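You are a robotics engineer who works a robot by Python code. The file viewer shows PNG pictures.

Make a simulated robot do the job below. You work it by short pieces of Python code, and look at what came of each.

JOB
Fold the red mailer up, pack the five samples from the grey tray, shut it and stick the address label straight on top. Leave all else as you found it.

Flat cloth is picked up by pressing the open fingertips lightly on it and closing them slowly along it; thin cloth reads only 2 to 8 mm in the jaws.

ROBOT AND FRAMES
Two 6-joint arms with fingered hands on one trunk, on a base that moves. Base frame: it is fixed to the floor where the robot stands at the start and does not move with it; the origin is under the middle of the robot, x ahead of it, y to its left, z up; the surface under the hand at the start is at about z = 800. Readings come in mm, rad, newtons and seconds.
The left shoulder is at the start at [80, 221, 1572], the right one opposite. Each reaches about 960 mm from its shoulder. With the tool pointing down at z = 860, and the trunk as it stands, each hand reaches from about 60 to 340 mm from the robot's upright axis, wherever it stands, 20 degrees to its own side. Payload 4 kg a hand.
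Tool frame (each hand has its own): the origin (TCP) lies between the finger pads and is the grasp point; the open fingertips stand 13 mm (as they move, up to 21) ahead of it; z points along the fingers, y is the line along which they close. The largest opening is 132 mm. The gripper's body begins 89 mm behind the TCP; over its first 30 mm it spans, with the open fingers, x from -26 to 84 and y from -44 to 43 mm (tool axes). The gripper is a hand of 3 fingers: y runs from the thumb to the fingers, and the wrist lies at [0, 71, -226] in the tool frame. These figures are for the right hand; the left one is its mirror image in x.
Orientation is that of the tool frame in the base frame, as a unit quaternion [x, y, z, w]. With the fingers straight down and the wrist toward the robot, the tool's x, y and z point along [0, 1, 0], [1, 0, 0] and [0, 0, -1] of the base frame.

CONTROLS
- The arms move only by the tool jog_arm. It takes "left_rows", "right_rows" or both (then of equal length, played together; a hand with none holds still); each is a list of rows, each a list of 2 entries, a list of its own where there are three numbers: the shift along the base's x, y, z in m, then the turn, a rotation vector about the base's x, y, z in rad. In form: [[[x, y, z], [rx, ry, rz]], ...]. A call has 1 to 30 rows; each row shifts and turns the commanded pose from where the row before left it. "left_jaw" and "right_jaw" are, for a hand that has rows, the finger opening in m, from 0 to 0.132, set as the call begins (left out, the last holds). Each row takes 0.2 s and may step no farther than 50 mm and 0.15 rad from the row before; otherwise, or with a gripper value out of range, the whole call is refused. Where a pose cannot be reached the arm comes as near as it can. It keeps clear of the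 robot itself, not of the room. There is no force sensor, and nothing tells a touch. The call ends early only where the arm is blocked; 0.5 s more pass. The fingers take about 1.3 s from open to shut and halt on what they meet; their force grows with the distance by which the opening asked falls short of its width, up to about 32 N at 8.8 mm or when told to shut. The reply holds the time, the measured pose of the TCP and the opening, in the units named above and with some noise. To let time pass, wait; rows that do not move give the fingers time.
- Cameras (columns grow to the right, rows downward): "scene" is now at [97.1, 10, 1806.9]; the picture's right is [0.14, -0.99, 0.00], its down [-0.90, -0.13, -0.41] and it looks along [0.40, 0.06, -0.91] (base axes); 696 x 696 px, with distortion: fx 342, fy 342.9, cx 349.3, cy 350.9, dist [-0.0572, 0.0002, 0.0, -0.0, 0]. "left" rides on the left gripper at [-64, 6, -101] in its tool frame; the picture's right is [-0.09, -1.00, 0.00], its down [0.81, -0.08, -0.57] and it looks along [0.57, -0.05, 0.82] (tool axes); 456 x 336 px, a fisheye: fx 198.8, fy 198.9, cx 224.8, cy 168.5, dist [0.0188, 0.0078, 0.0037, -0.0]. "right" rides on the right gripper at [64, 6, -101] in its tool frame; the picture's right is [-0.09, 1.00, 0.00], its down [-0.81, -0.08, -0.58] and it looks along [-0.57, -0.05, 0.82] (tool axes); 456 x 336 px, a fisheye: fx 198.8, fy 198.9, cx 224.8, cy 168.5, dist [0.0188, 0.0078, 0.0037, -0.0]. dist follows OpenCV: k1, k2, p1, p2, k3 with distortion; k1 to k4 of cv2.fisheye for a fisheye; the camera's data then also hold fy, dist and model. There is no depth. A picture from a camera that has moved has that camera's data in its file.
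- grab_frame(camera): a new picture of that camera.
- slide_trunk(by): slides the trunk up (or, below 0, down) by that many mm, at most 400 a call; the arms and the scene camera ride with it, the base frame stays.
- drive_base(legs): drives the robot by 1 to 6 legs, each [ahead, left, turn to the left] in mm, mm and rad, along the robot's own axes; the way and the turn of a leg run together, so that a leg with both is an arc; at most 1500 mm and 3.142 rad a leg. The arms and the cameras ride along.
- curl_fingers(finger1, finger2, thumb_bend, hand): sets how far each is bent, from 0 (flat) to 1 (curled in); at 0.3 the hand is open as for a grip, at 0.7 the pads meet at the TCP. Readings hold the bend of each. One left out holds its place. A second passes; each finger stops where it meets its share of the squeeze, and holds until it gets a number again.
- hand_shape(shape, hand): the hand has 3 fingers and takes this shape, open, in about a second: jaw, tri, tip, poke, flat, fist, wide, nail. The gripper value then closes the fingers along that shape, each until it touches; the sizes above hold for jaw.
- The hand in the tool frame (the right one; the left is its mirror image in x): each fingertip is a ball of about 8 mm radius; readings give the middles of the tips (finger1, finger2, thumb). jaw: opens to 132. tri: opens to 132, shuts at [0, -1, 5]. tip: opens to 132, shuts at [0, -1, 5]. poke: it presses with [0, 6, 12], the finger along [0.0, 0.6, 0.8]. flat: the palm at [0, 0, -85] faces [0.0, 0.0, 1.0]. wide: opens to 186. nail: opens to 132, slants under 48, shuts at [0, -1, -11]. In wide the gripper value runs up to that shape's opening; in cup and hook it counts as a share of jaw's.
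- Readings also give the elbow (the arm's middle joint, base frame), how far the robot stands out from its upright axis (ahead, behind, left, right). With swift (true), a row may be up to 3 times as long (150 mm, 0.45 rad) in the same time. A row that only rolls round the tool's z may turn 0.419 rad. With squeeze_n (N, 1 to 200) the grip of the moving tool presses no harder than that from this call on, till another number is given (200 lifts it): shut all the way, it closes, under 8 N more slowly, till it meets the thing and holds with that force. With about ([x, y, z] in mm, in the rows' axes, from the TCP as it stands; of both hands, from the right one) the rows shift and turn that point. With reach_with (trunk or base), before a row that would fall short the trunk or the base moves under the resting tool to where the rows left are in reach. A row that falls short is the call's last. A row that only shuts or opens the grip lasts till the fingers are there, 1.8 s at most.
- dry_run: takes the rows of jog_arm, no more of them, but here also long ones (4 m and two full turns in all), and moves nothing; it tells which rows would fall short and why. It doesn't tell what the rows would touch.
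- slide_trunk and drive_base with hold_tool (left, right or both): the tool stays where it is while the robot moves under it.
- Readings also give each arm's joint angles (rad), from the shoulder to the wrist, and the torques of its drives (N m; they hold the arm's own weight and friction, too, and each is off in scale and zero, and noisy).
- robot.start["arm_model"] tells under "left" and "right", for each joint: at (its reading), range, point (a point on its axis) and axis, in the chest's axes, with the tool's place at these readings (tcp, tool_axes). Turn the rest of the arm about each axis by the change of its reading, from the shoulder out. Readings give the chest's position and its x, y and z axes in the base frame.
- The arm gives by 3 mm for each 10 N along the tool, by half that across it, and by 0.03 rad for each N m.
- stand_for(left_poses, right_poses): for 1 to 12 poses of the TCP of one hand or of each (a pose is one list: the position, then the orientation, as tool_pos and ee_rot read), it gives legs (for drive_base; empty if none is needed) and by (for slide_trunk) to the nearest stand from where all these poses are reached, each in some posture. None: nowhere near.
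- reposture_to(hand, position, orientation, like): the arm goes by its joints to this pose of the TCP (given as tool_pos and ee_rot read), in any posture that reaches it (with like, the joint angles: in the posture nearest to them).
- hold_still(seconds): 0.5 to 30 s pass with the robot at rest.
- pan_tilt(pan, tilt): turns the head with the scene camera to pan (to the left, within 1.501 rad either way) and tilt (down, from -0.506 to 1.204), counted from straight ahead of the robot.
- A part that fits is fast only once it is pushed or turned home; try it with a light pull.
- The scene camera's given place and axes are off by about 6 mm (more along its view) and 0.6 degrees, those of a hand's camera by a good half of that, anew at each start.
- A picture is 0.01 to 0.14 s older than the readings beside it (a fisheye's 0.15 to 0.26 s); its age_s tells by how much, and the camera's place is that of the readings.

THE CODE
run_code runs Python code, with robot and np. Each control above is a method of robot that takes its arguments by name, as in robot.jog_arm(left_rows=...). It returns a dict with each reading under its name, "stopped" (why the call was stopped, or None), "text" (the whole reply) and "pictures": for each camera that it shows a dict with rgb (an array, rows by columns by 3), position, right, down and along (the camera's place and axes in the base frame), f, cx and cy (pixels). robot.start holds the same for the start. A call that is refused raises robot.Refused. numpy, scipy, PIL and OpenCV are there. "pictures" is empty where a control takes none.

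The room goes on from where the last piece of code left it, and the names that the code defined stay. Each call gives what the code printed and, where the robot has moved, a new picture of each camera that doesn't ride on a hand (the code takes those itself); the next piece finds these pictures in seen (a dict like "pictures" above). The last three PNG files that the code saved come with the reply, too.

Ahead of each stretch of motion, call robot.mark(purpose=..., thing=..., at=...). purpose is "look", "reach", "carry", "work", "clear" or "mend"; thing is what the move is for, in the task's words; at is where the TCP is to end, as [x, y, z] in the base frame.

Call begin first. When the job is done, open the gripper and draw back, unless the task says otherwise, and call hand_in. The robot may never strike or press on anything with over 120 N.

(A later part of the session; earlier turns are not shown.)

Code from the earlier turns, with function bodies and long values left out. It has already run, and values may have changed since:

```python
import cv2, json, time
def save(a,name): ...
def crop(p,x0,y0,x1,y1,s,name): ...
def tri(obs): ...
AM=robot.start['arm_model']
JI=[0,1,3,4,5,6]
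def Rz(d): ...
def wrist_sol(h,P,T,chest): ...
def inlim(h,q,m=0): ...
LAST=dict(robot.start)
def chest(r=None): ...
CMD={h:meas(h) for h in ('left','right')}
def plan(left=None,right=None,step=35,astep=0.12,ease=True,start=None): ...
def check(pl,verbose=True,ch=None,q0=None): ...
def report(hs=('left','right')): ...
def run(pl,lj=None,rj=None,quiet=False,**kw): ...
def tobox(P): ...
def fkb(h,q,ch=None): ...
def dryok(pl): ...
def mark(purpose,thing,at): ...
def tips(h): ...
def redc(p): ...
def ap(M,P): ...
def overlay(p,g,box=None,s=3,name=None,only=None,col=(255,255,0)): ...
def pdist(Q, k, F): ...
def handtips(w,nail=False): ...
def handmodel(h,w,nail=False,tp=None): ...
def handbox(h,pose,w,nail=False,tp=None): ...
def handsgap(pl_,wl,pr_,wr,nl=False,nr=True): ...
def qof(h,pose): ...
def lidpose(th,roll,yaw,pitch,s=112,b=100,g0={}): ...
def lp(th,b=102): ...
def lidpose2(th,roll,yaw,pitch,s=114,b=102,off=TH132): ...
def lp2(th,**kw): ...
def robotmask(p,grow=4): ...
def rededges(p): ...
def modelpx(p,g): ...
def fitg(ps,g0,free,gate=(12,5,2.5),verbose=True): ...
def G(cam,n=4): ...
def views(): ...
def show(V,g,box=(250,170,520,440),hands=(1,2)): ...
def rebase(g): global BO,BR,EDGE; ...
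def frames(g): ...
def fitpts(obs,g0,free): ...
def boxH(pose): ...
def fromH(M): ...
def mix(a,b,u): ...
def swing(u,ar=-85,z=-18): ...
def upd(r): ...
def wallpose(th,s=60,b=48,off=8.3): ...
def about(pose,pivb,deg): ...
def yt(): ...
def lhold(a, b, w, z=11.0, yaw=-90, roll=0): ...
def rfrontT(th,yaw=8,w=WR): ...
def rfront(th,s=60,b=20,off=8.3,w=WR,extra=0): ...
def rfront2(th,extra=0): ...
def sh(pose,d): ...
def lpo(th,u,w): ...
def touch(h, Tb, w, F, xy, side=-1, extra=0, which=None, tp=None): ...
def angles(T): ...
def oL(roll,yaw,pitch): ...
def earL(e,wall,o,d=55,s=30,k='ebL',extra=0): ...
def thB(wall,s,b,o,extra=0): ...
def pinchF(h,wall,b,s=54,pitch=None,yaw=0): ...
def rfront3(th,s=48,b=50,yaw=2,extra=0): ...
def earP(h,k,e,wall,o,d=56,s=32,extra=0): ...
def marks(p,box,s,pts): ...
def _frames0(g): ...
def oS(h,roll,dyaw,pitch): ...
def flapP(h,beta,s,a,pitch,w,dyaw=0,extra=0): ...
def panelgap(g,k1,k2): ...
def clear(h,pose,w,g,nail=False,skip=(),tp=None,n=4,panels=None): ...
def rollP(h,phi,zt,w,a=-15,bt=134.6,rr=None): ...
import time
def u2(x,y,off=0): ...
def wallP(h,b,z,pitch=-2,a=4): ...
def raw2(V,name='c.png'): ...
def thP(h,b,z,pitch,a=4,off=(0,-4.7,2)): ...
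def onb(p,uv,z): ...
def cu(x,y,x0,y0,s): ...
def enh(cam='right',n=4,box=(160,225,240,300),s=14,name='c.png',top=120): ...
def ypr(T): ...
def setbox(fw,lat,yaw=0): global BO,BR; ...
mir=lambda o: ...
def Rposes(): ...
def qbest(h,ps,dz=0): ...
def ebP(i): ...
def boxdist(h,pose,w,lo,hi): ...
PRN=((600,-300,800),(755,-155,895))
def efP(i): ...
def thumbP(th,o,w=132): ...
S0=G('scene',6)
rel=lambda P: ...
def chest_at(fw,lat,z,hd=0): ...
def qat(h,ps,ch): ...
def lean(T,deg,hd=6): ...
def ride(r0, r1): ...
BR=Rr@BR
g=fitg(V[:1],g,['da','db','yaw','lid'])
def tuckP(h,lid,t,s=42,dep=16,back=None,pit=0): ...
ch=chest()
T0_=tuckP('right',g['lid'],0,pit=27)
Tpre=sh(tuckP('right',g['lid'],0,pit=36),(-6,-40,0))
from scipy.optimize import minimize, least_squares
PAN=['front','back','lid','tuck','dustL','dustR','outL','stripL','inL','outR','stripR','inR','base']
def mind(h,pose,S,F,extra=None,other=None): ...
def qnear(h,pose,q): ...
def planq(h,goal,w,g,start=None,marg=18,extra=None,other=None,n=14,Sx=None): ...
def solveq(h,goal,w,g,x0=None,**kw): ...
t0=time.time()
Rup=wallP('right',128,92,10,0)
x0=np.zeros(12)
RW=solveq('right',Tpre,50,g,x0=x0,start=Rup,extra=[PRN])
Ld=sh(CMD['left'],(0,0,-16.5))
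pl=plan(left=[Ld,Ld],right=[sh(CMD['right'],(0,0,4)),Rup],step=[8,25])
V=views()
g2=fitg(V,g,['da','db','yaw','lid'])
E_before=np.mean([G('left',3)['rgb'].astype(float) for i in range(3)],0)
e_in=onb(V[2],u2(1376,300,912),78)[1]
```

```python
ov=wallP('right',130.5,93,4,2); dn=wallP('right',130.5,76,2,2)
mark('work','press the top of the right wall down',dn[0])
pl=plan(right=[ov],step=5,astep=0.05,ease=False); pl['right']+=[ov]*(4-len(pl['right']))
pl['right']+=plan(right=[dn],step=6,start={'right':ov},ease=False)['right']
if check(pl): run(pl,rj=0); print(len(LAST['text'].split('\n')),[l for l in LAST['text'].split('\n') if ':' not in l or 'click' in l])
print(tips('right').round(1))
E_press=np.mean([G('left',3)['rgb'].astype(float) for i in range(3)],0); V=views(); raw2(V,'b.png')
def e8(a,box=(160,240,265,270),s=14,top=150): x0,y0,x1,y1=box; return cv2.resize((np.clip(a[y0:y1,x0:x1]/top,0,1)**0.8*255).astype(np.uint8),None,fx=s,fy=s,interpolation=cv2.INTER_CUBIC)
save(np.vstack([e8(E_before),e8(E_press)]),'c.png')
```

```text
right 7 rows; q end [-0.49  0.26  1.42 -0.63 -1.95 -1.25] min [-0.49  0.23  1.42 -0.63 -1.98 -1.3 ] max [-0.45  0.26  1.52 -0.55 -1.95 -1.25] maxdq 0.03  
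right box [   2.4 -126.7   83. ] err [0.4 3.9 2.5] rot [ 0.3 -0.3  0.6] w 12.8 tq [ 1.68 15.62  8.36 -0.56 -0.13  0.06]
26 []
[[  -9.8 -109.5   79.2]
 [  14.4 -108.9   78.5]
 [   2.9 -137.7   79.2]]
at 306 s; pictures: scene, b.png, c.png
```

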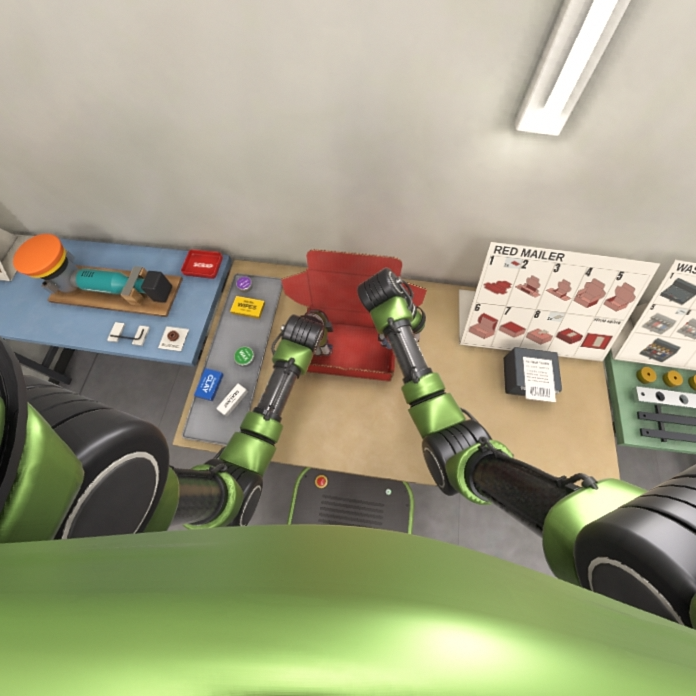

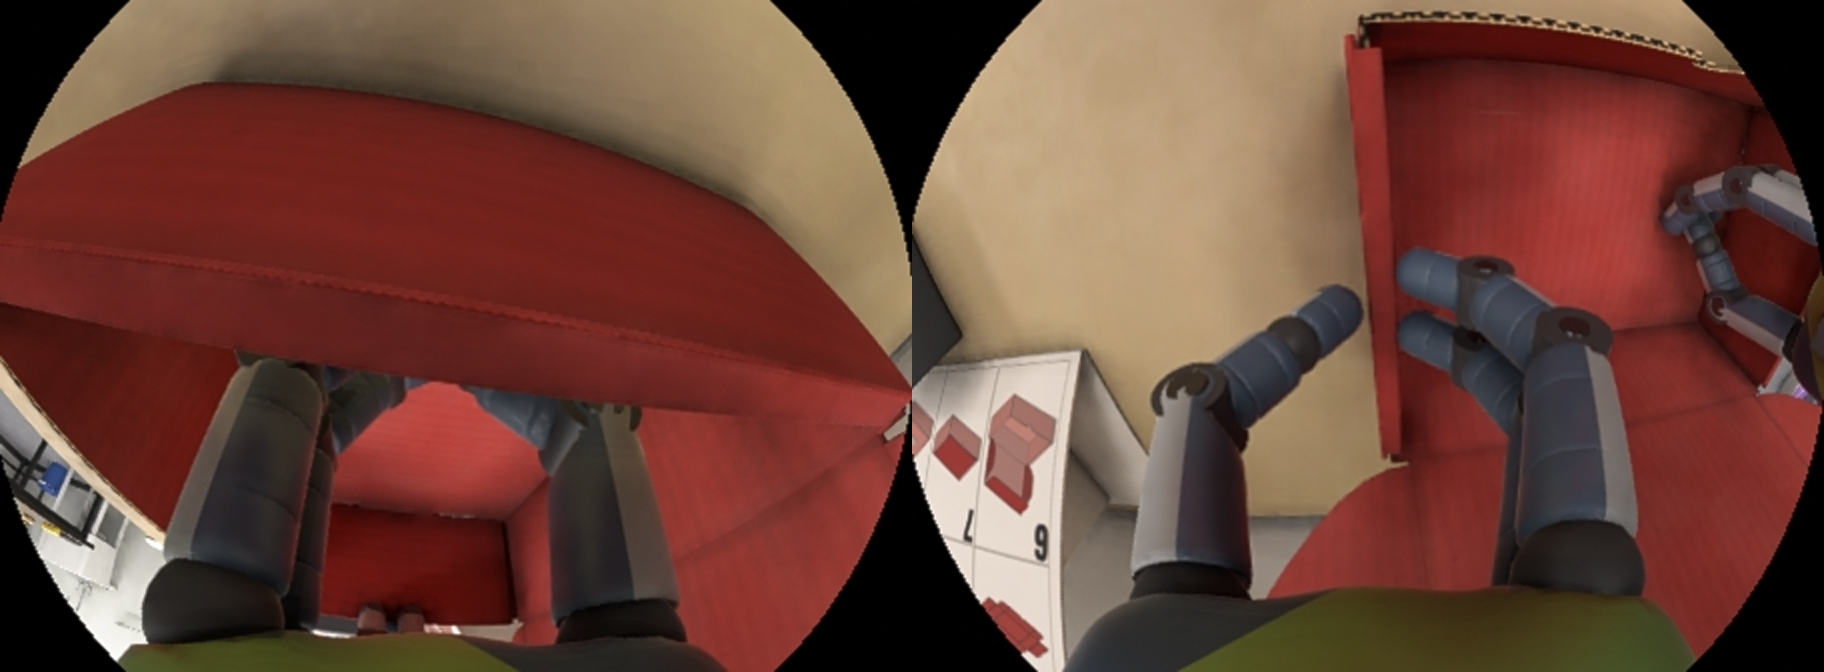

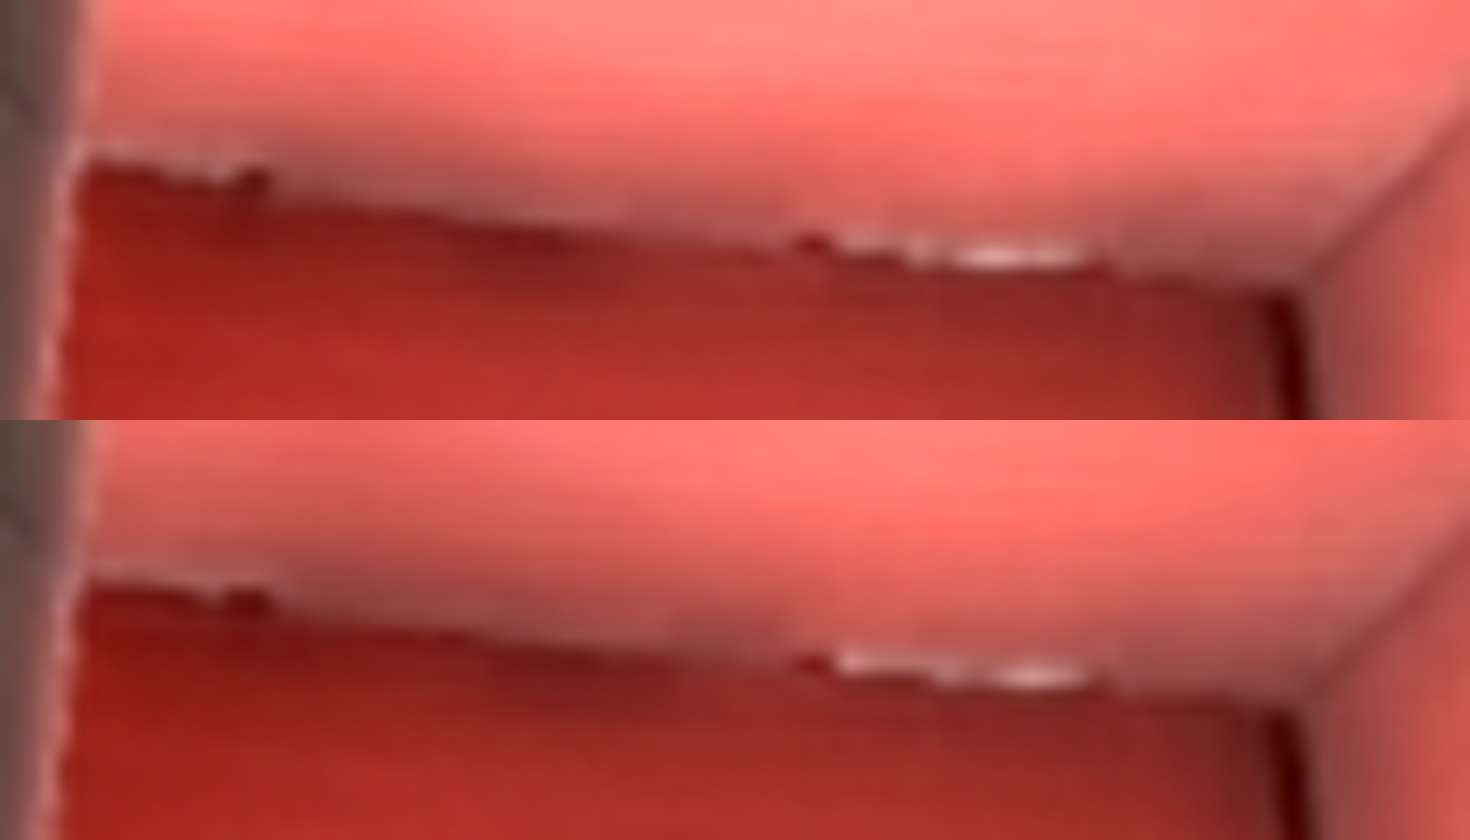

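```python
p1=wallP('right',127.5,69,2,2)
run({'right':[p1]*2},rj=0); print(tips('right').round(1))
run({'right':[CMD['right']]},rj=0); print(tips('right').round(1),LAST['clock'])
dn=wallP('right',127,60,0,2)
run(plan(right=[dn],step=5,ease=False)); print(tips('right').round(1))
E_press=np.mean([G('left',3)['rgb'].astype(float) for i in range(3)],0); V=views(); raw2(V,'b.png')
save(np.vstack([e8(E_before),e8(E_press)]),'c.png')
```

```text
right box [   2.3 -125.1   82.9] err [0.3 2.5 9.4] rot [ 0.  -0.6  0.2] w 10.4 tq [-1.48 10.87  4.66  1.31  0.79  0.17]
[[  -9.7 -110.2   80. ]
 [  14.5 -110.    79.3]
 [   2.3 -124.6   83.9]]
right box [   2.3 -125.    82.9] err [0.3 2.6 9.4] rot [ 0.  -0.6  0.2] w 10.4 tq [-0.97 10.82  4.62  1.31  0.79  0.07]
[[  -9.7 -110.1   80. ]
 [  14.5 -109.9   79.3]
 [   2.3 -124.6   83.9]] 307.0
right box [   2.4 -124.7   82.4] err [ 0.4  2.3 17.9] rot [ 0.2 -0.7  0.5] w 11.1 tq [-2.55 -0.56 -1.49  3.06  2.18  0.22]
[[  -9.7 -109.9   79. ]
 [  14.5 -109.7   78.3]
 [   2.4 -124.2   83.4]]
at 308 s; pictures: scene, b.png, c.png
```

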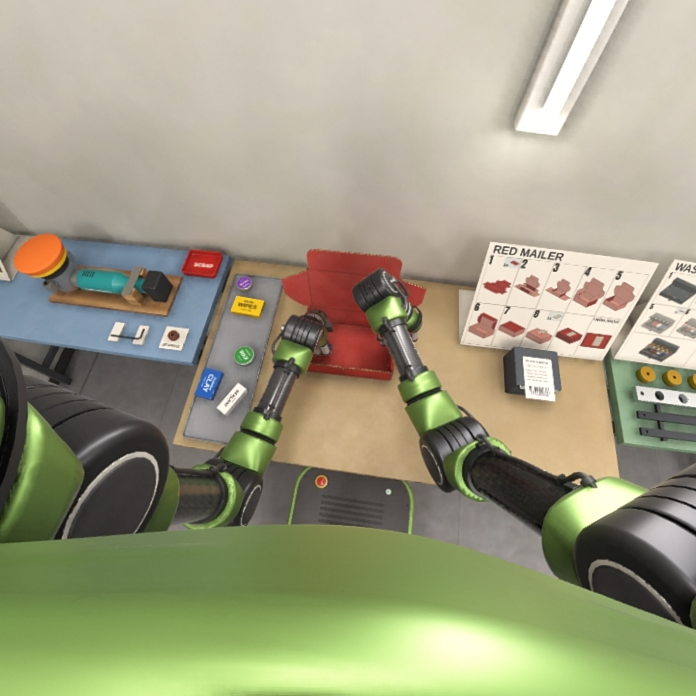

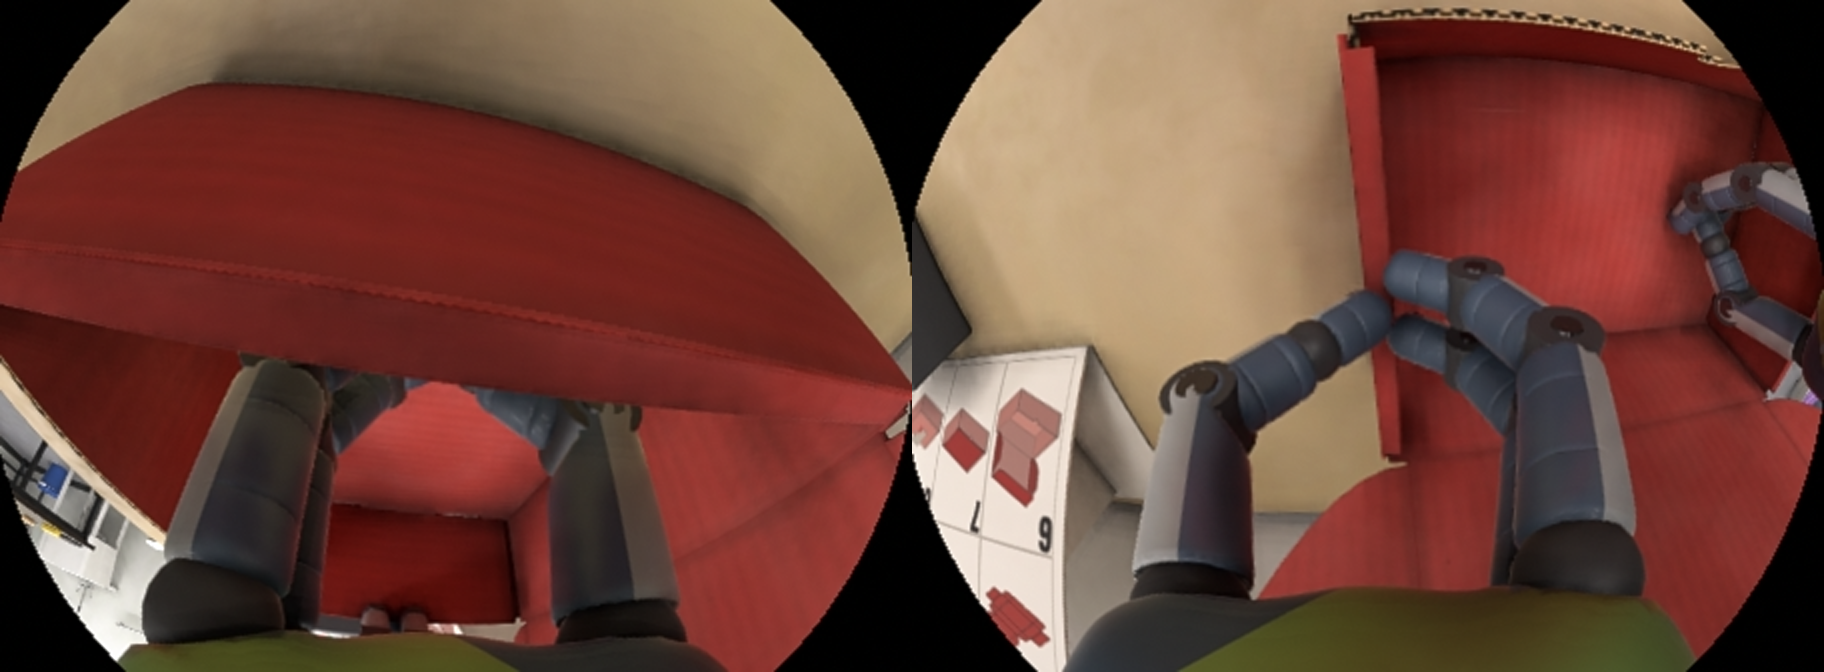

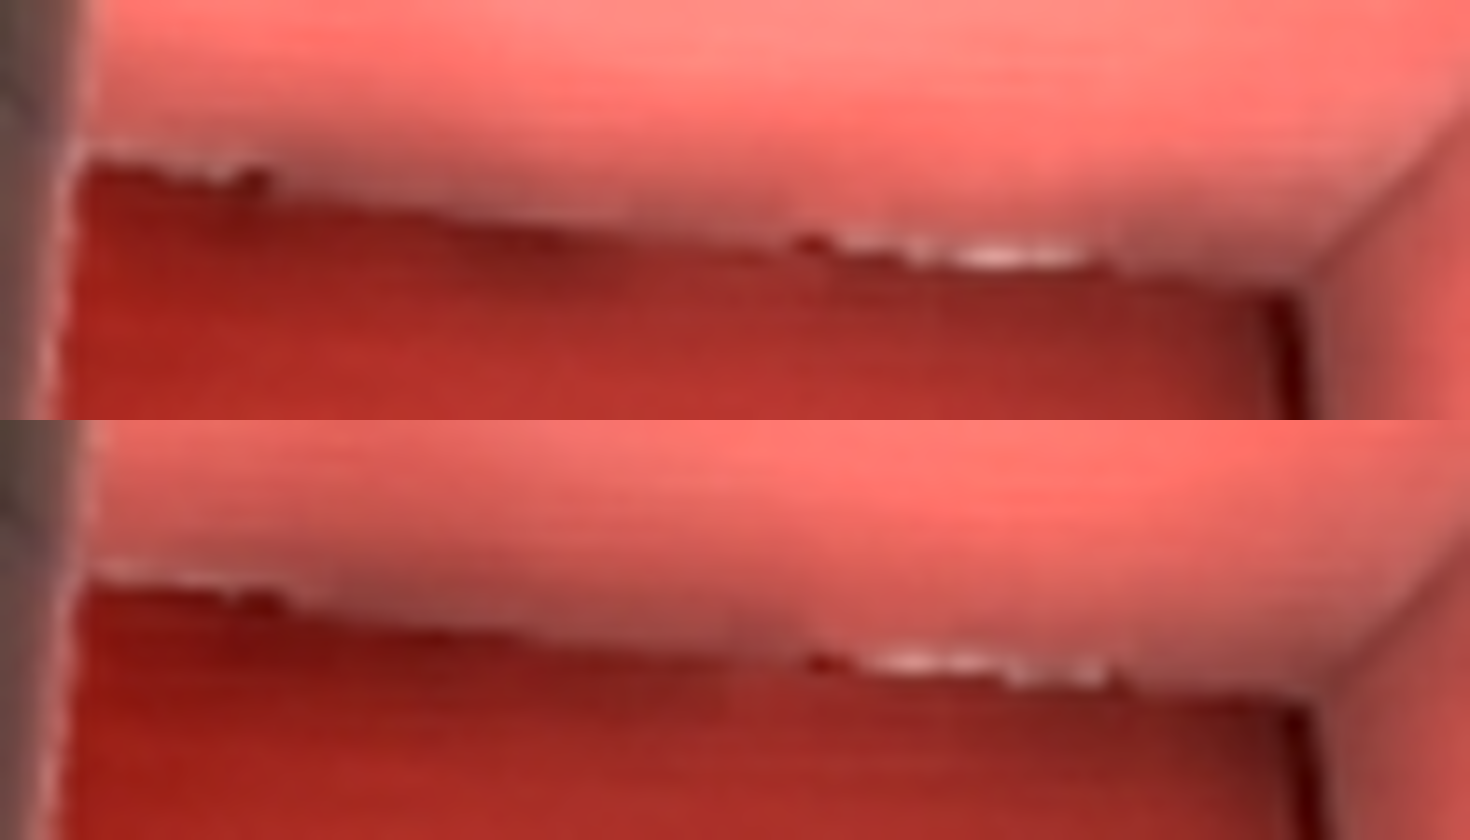

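```python
P,T=CMD['right']; CMD['right']=(P+BR@np.array([-0.3,2.4,2.0]),Rz(0.55)@T)
g.update(da=1.5,db=0,yaw=0.3,lid=2.7); 
mark('reach','take hold of the tuck flap',T0_[0])
pl=plan(right=[wallP('right',128,80,4,2),Rup]+RW,astep=0.14,step=[12]+[30]*(len(RW)+1))
if check(pl) and dryok(pl): run(pl,rj=46)
V=views(); g2=fitg(V,g,['da','db','yaw','lid','tuck','dustR']); show(V,g2,(220,170,490,440)); raw2(V)
```

```text
right 22 rows; q end [ 0.15  0.15  1.47  1.59 -1.81  0.09] min [-0.51  0.09  1.37 -0.63 -1.95 -1.29] max [ 0.15  0.27  1.7   1.59 -1.81  0.09] maxdq 0.12  
right box [  81.8 -136.7  277.3] err [-0.8 -0.5  0.5] rot [-0.1  0.1  0. ] w 46.5 tq [ 1.83 15.41  9.2   1.3   0.02 -0.06]
{'da': -1.8, 'db': 0.6, 'yaw': 0.4, 'lid': 0.1, 'tuck': 5.1, 'dustR': 2.1} n [275, 405, 322] of [463, 431, 322] rms 0.48
at 313 s; pictures: scene, a.png, b.png, c.png
```

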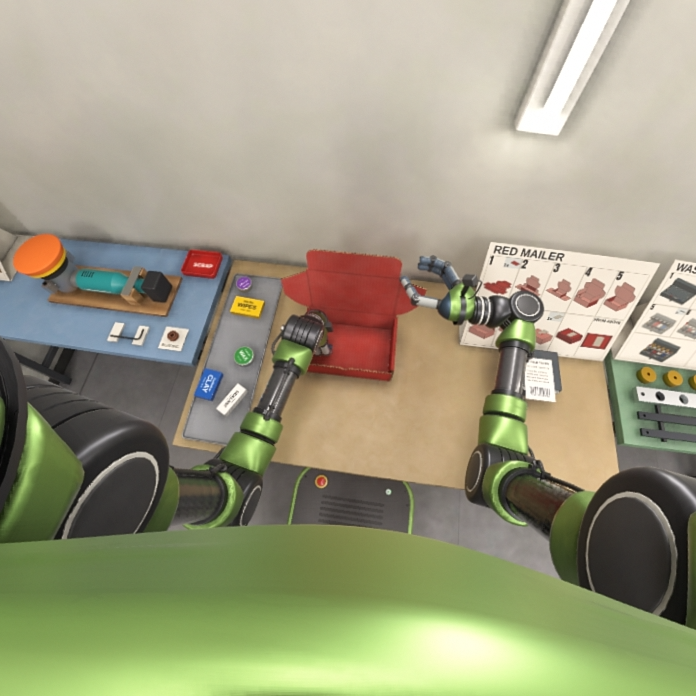

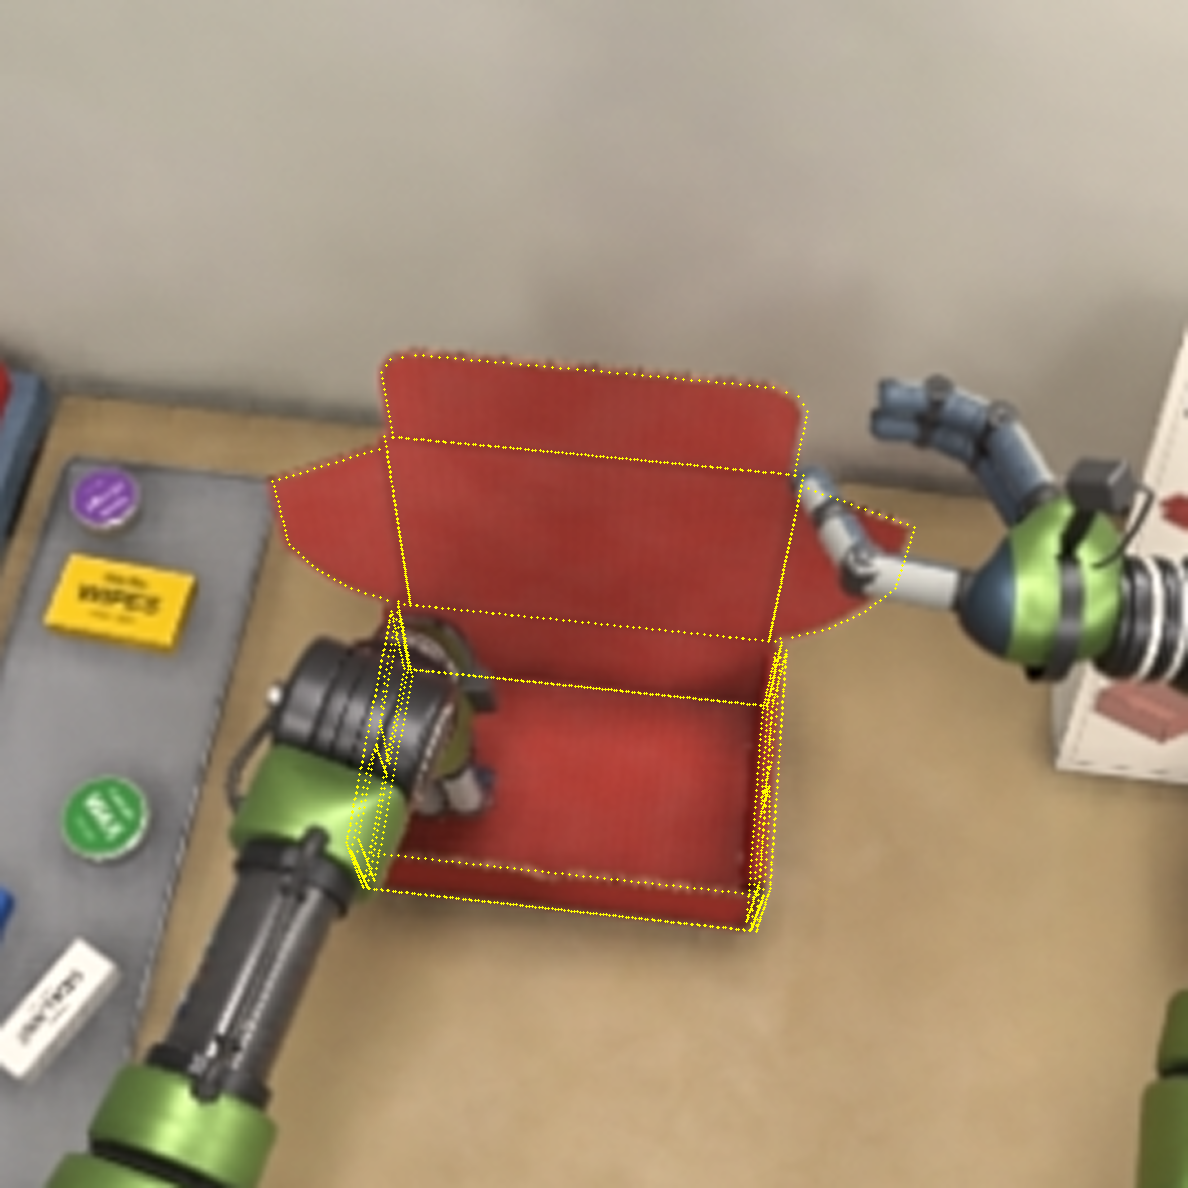

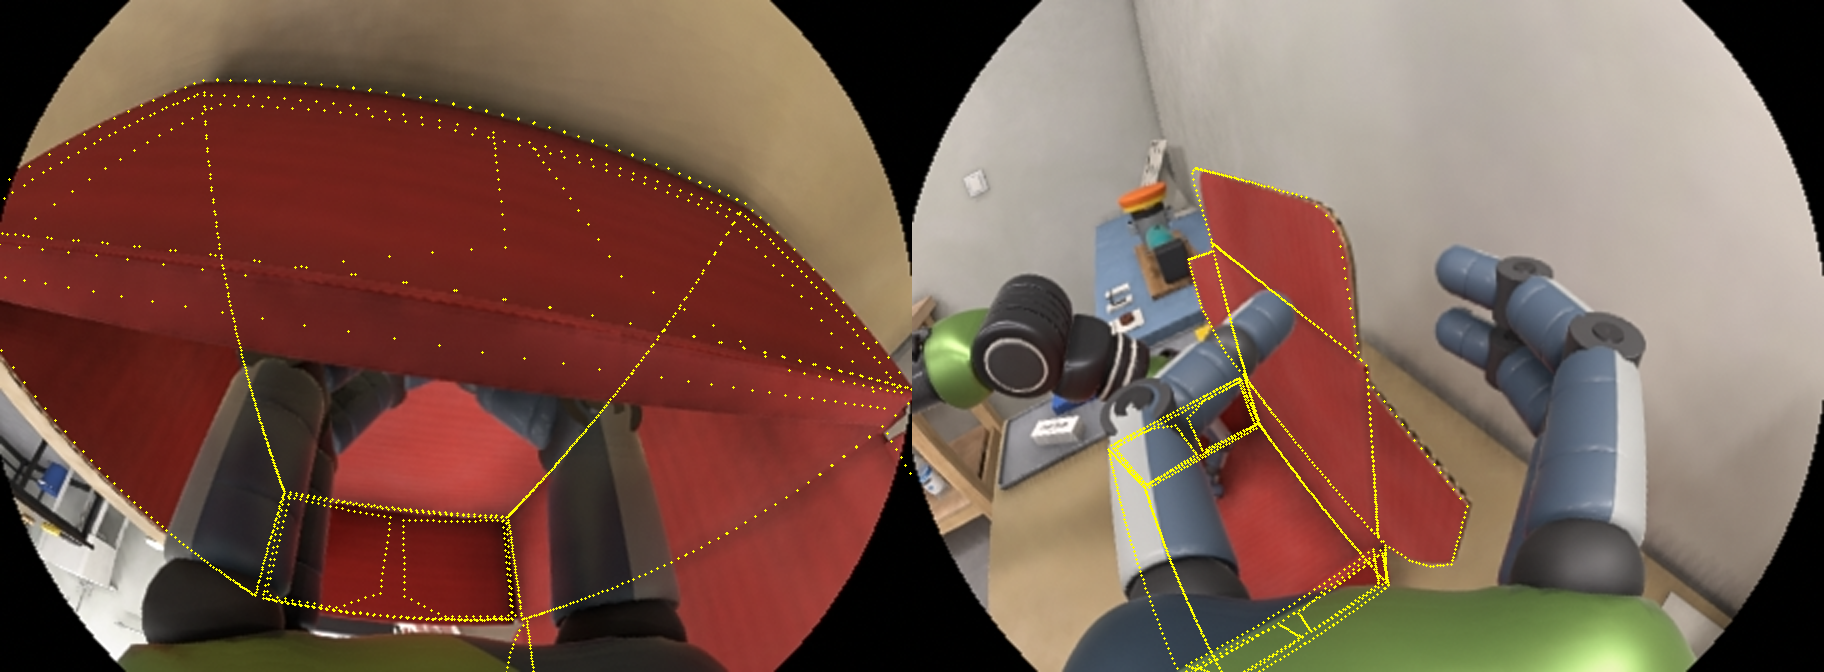

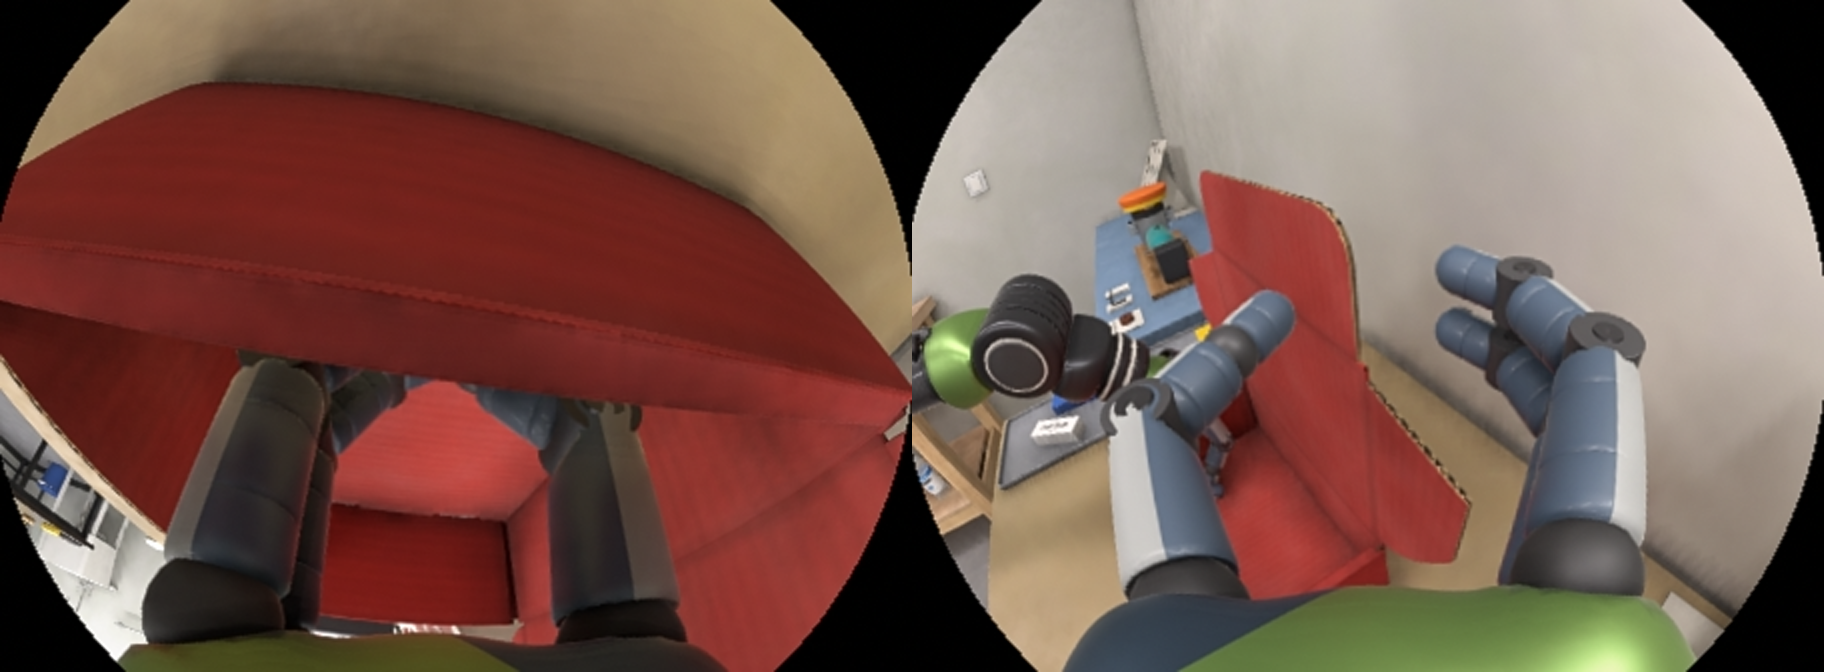

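```python
crop(S0,430,150,630,290,5,'a.png'); crop(V[0],450,230,680,410,5,'b.png');
```

```text
at 313 s; pictures: a.png, b.png
```

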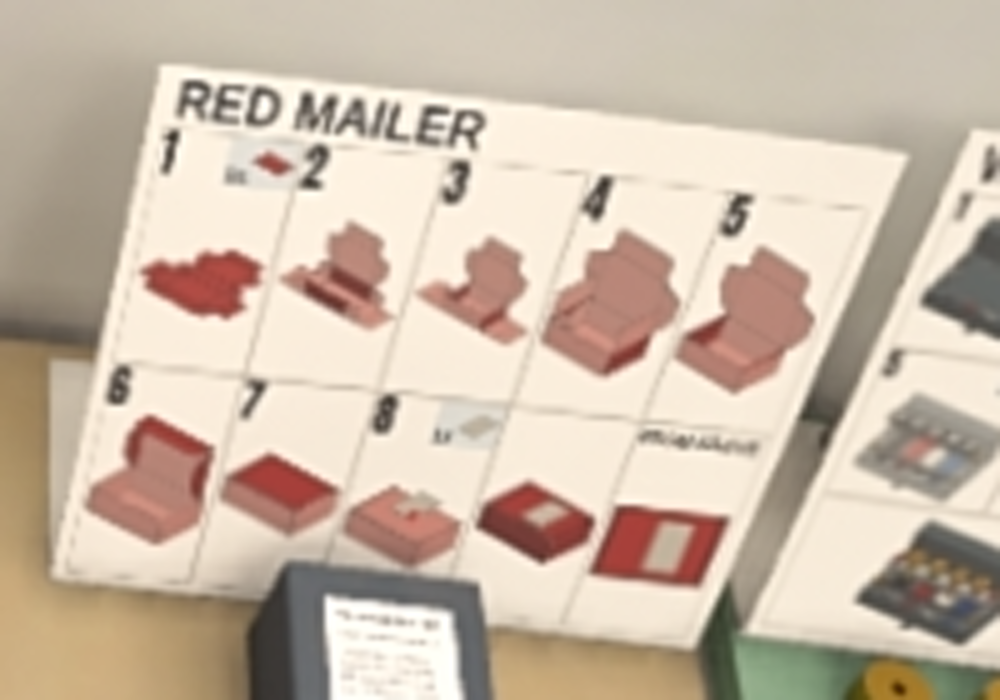

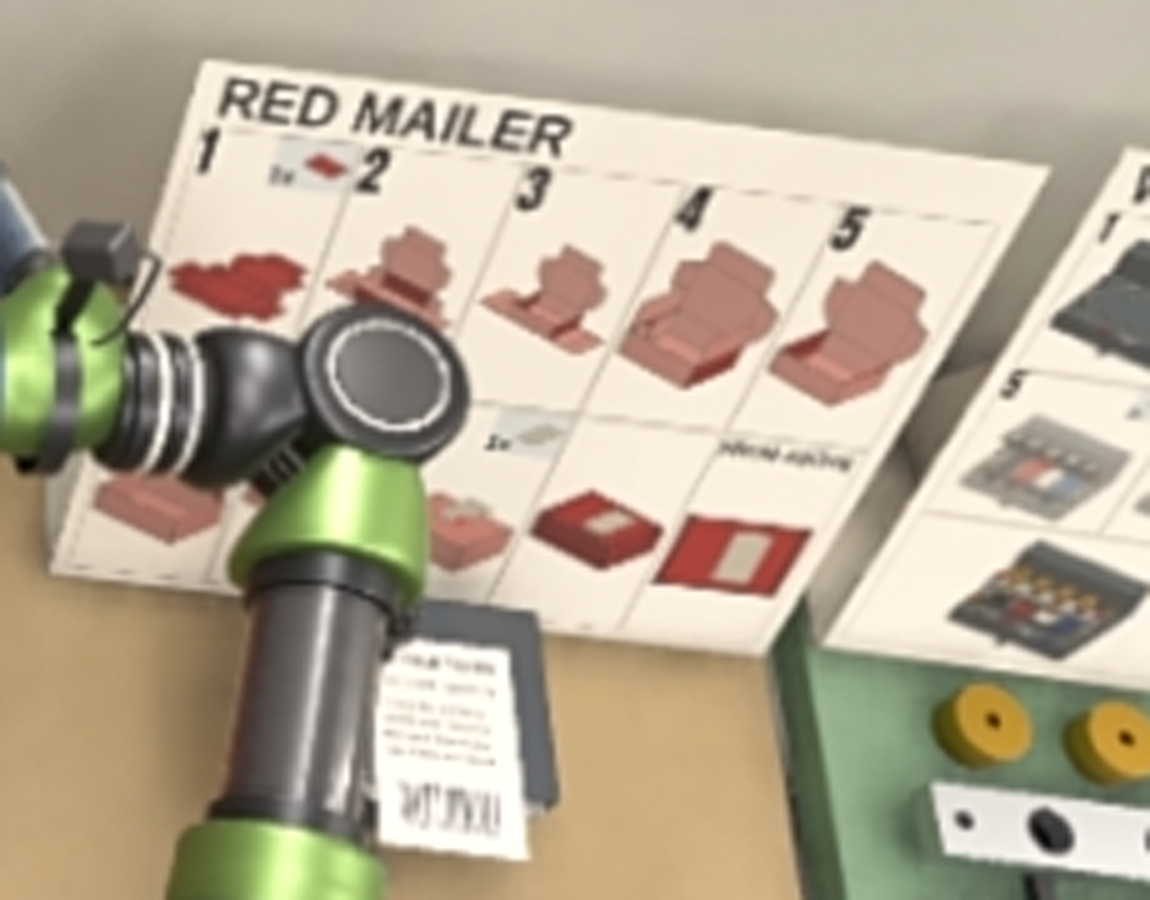

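```python
S1=V[0]; CARD=[]
for a_,b_ in [((160,66),(203,60)),((908,156),(1050,168)),((697,648),(764,657)),((53,578),(50,572))]:
    X,e=tri([(S0,cu(*a_,430,150,5)),(S1,cu(*b_,450,230,5))]); CARD.append(X); print(X.round(0),tobox(X).round(0),e)
CARD=np.array(CARD)
uu,vv=np.meshgrid(np.linspace(0,1,25),np.linspace(0,1,18)); CP=((CARD[0]*(1-uu[...,None])+CARD[1]*uu[...,None])*(1-vv[...,None])+(CARD[3]*(1-uu[...,None])+CARD[2]*uu[...,None])*vv[...,None]).reshape(-1,3)
def cardd(h,pose,w):
    S,lab=handmodel(h,w); Q=S[:,:3]@pose[1].T+pose[0]; d=np.linalg.norm(Q[:,None]-CP[None],axis=-1).min(1)-S[:,3]; return round(float(d.min())),str(lab[d.argmin()])
g.update(da=-0.5,db=0.4,yaw=0.3); rebase(g); g.update(lid=1.5,tuck=2,dustR=0)
TK=[(2,27),(20,22),(45,14),(70,5),(90,0),(110,0)]
for t,pit in TK:
    ps=tuckP('right',g['lid'],t,s=40,pit=pit); print(t,cardd('right',ps,3),qat('right',ps,chest()))
```

```text
[ 883.   -2. 1074.] [ 197. -312.  274.] [array([-0.1,  0.1]), array([ 0.2, -0. ])]
[ 941. -420. 1068.] [ 201. -734.  268.] [array([-0.3,  0.2]), array([ 0.4, -0.1])]
[ 789. -435.  814.] [  48. -729.   14.] [array([-0.5,  0.2]), array([ 0.6, -0.1])]
[739. -21. 813.] [  51. -312.   13.] [array([-0.3,  0.1]), array([ 0.4, -0.1])]
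2 (69, 'wrist') [ 0.07  0.26  1.32  1.58 -1.89  0.02]
20 (56, 'wrist') [ 0.08  0.29  1.25  1.46 -1.97 -0.36]
45 (47, 'wrist') [ 0.07  0.33  1.21  1.23 -1.98 -0.85]
70 (59, 'wrist') [ 0.06  0.33  1.29  1.   -1.89 -1.25]
90 (81, 'wrist') [ 0.06  0.27  1.41  0.88 -1.73 -1.51]
110 (90, 'stub') [ 0.06  0.2   1.44  0.9  -1.49 -1.8 ]
at 313 s; pictures: none, as the robot has not moved
```

```python
T0_=tuckP('right',g['lid'],2,s=40,dep=17,pit=27)
pl=plan(right=[T0_],step=18)
if check(pl) and run(pl,rj=30):
    run({'right':[T0_]},rj=0); print(tips('right').round(1),LAST['clock'])
V=views(); show(V,g,(220,170,490,440)); raw2(V)
```

```text
right 4 rows; q end [ 0.07  0.26  1.32  1.58 -1.89  0.02] min [ 0.07  0.16  1.32  1.58 -1.89  0.02] max [ 0.14  0.26  1.46  1.59 -1.83  0.08] maxdq 0.06  
right box [ 91.5 -95.9 275. ] err [ 0.8 -0.4  0.3] rot [-0.3  0.  -0.1] w 28.5 tq [ 0.87 17.61  8.68  1.23 -0.01 -0.13]
right box [ 90.3 -95.7 275.7] err [-0.4 -0.1  1. ] rot [-0.3 -0.   0.1] w 1.3 tq [ 3.28 18.31  8.48  1.15  0.15  0.  ]
[[ 99.8 -94.3 288.8]
 [ 98.9 -94.8 263.8]
 [ 85.2 -90.8 275.5]] 315.9
at 316 s; pictures: scene, a.png, b.png, c.png
```

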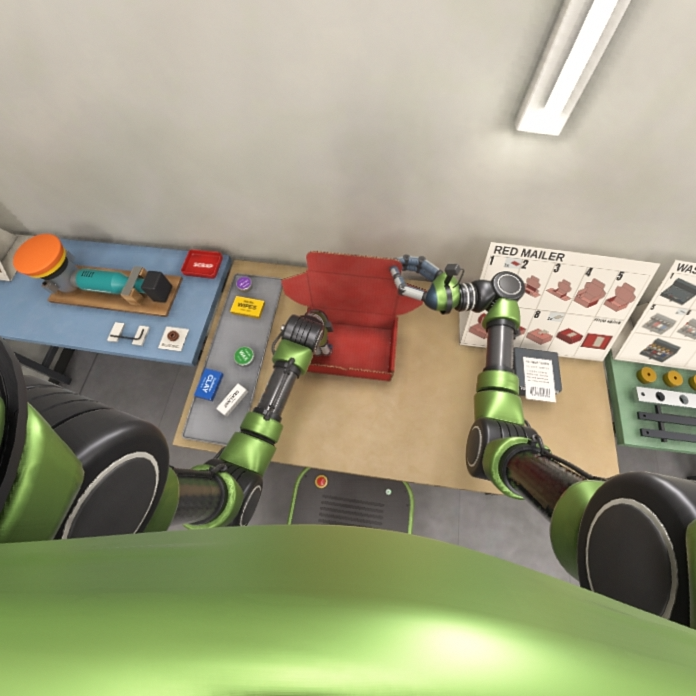

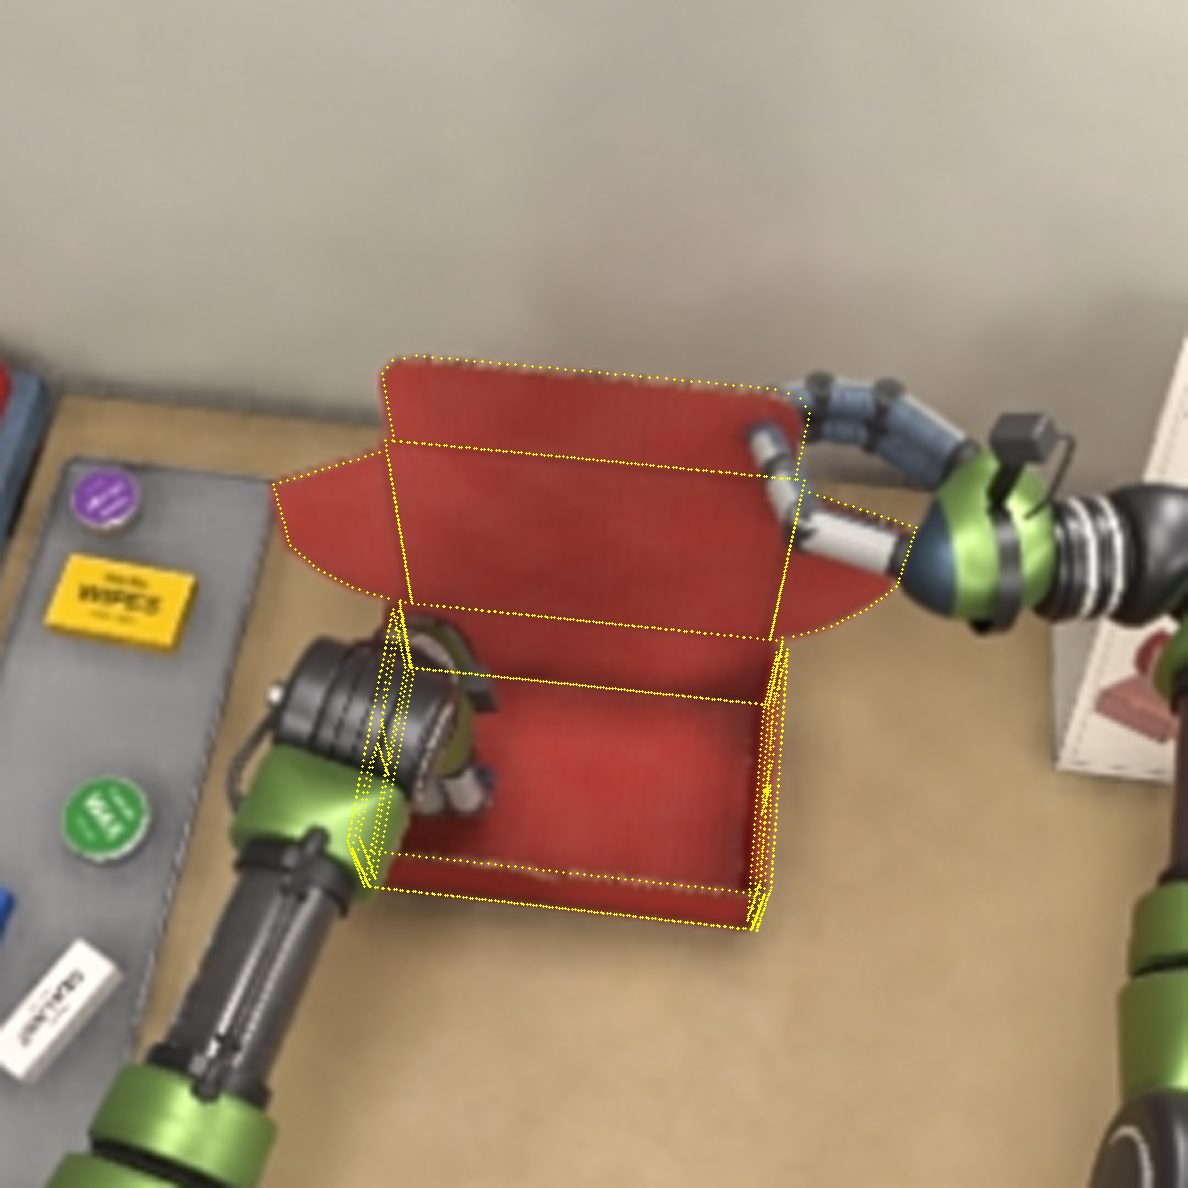

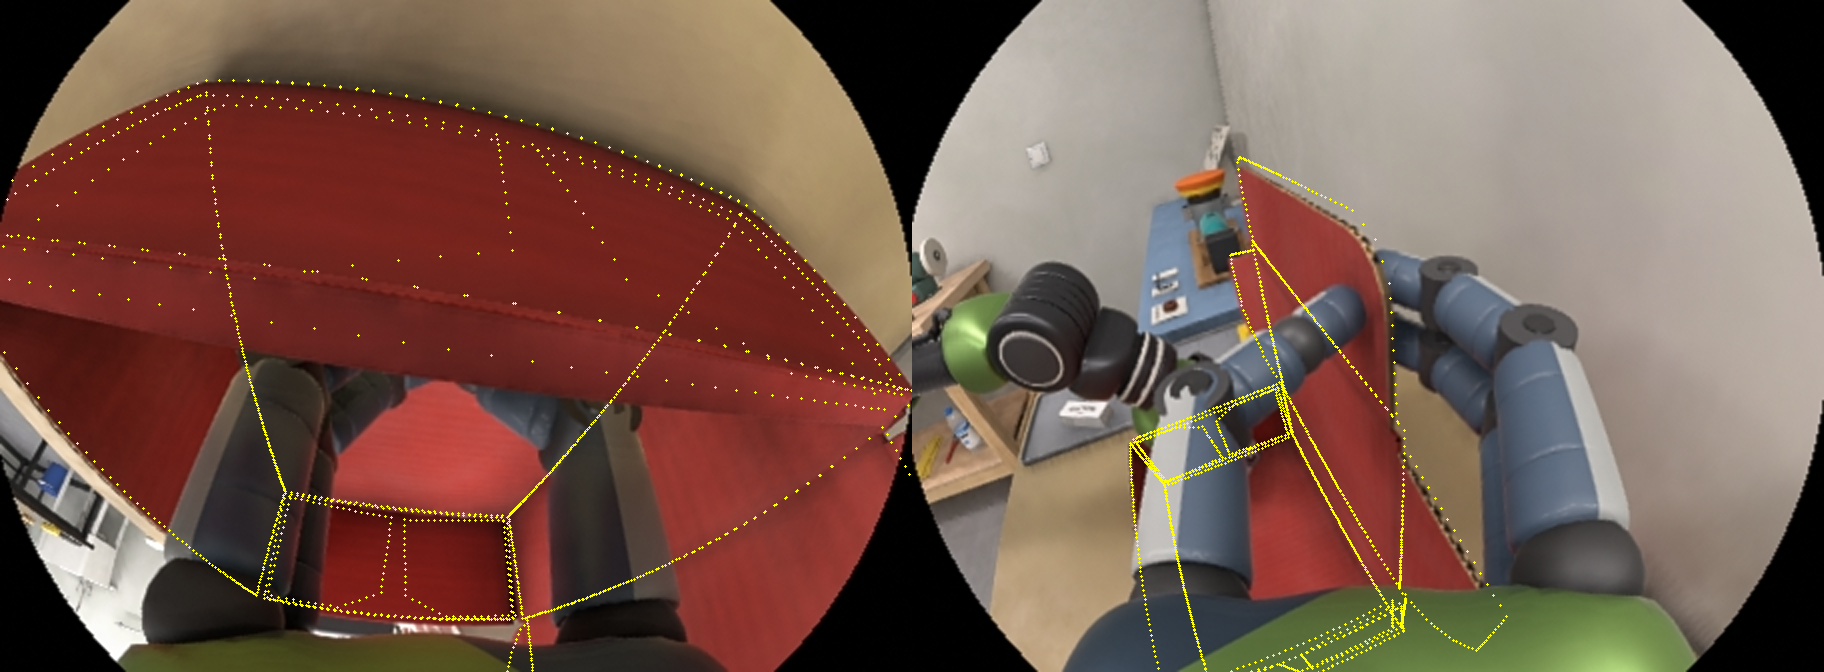

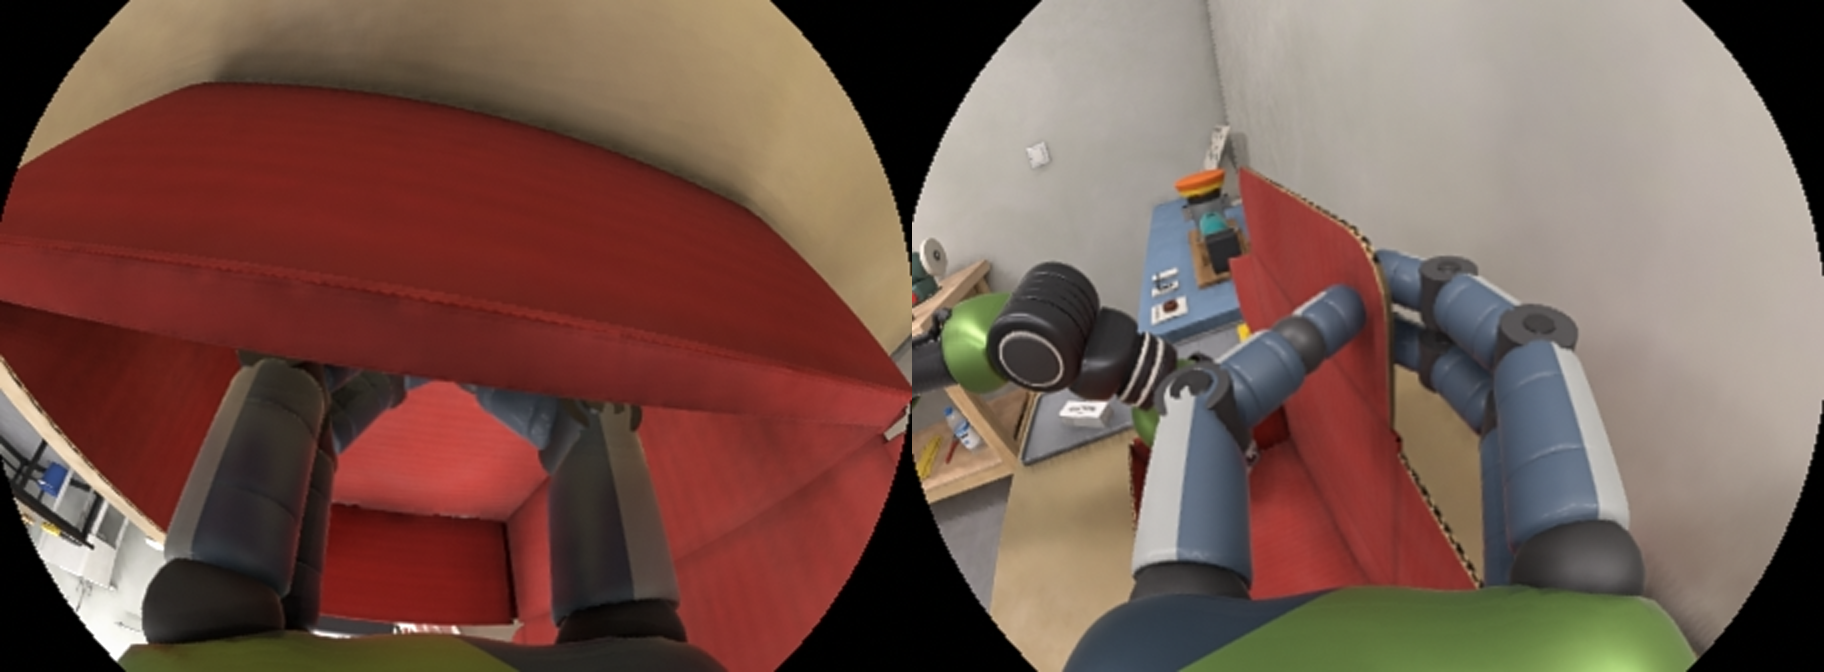

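```python
W=[tuckP('right',ld,t,s=40,dep=17,pit=pit) for ld,t,pit in [(1.5,12,25),(1,25,22),(0.5,45,15),(0,70,7),(0,90,2),(0,109,0)]]
mark('work','crease the tuck flap',W[-1][0])
pl=plan(right=W,step=20,astep=0.11)
if check(pl) and dryok(pl) and run(pl):
    report(('left',)); print(tips('right').round(1))
    V=views(); g2=fitg(V,{**g,'tuck':105,'lid':0},['da','db','yaw','lid','tuck','back']); show(V,g2,(220,170,490,440)); raw2(V)
```

```text
right 19 rows; q end [ 0.06  0.22  1.42  0.89 -1.52 -1.77] min [ 0.06  0.22  1.2   0.89 -1.98 -1.77] max [ 0.08  0.34  1.42  1.56 -1.52 -0.04] maxdq 0.12  
right box [ 57.8 -95.  225. ] err [0.2 1.  0.9] rot [ 0.2 -0.1  0. ] w 1.3 tq [ 2.16 15.68  8.35  0.15  0.48  0.11]
left box [-3.6 64.6 13.6] err [-1.4  0.3  7.7] rot [ 0.2 -0.4  0.3] w 0.0 tq [ 0.98  2.84  1.77 -0.54 -0.02 -0.22]
[[ 44.3 -91.4 228.8]
 [ 68.1 -91.6 233.4]
 [ 59.4 -91.8 218.5]]
{'da': -1.1, 'db': -0.6, 'yaw': 0.1, 'lid': 4.1, 'tuck': 148.9, 'back': 82.1} n [252, 408, 331] of [440, 436, 355] rms 0.55
at 320 s; pictures: scene, a.png, b.png, c.png
```

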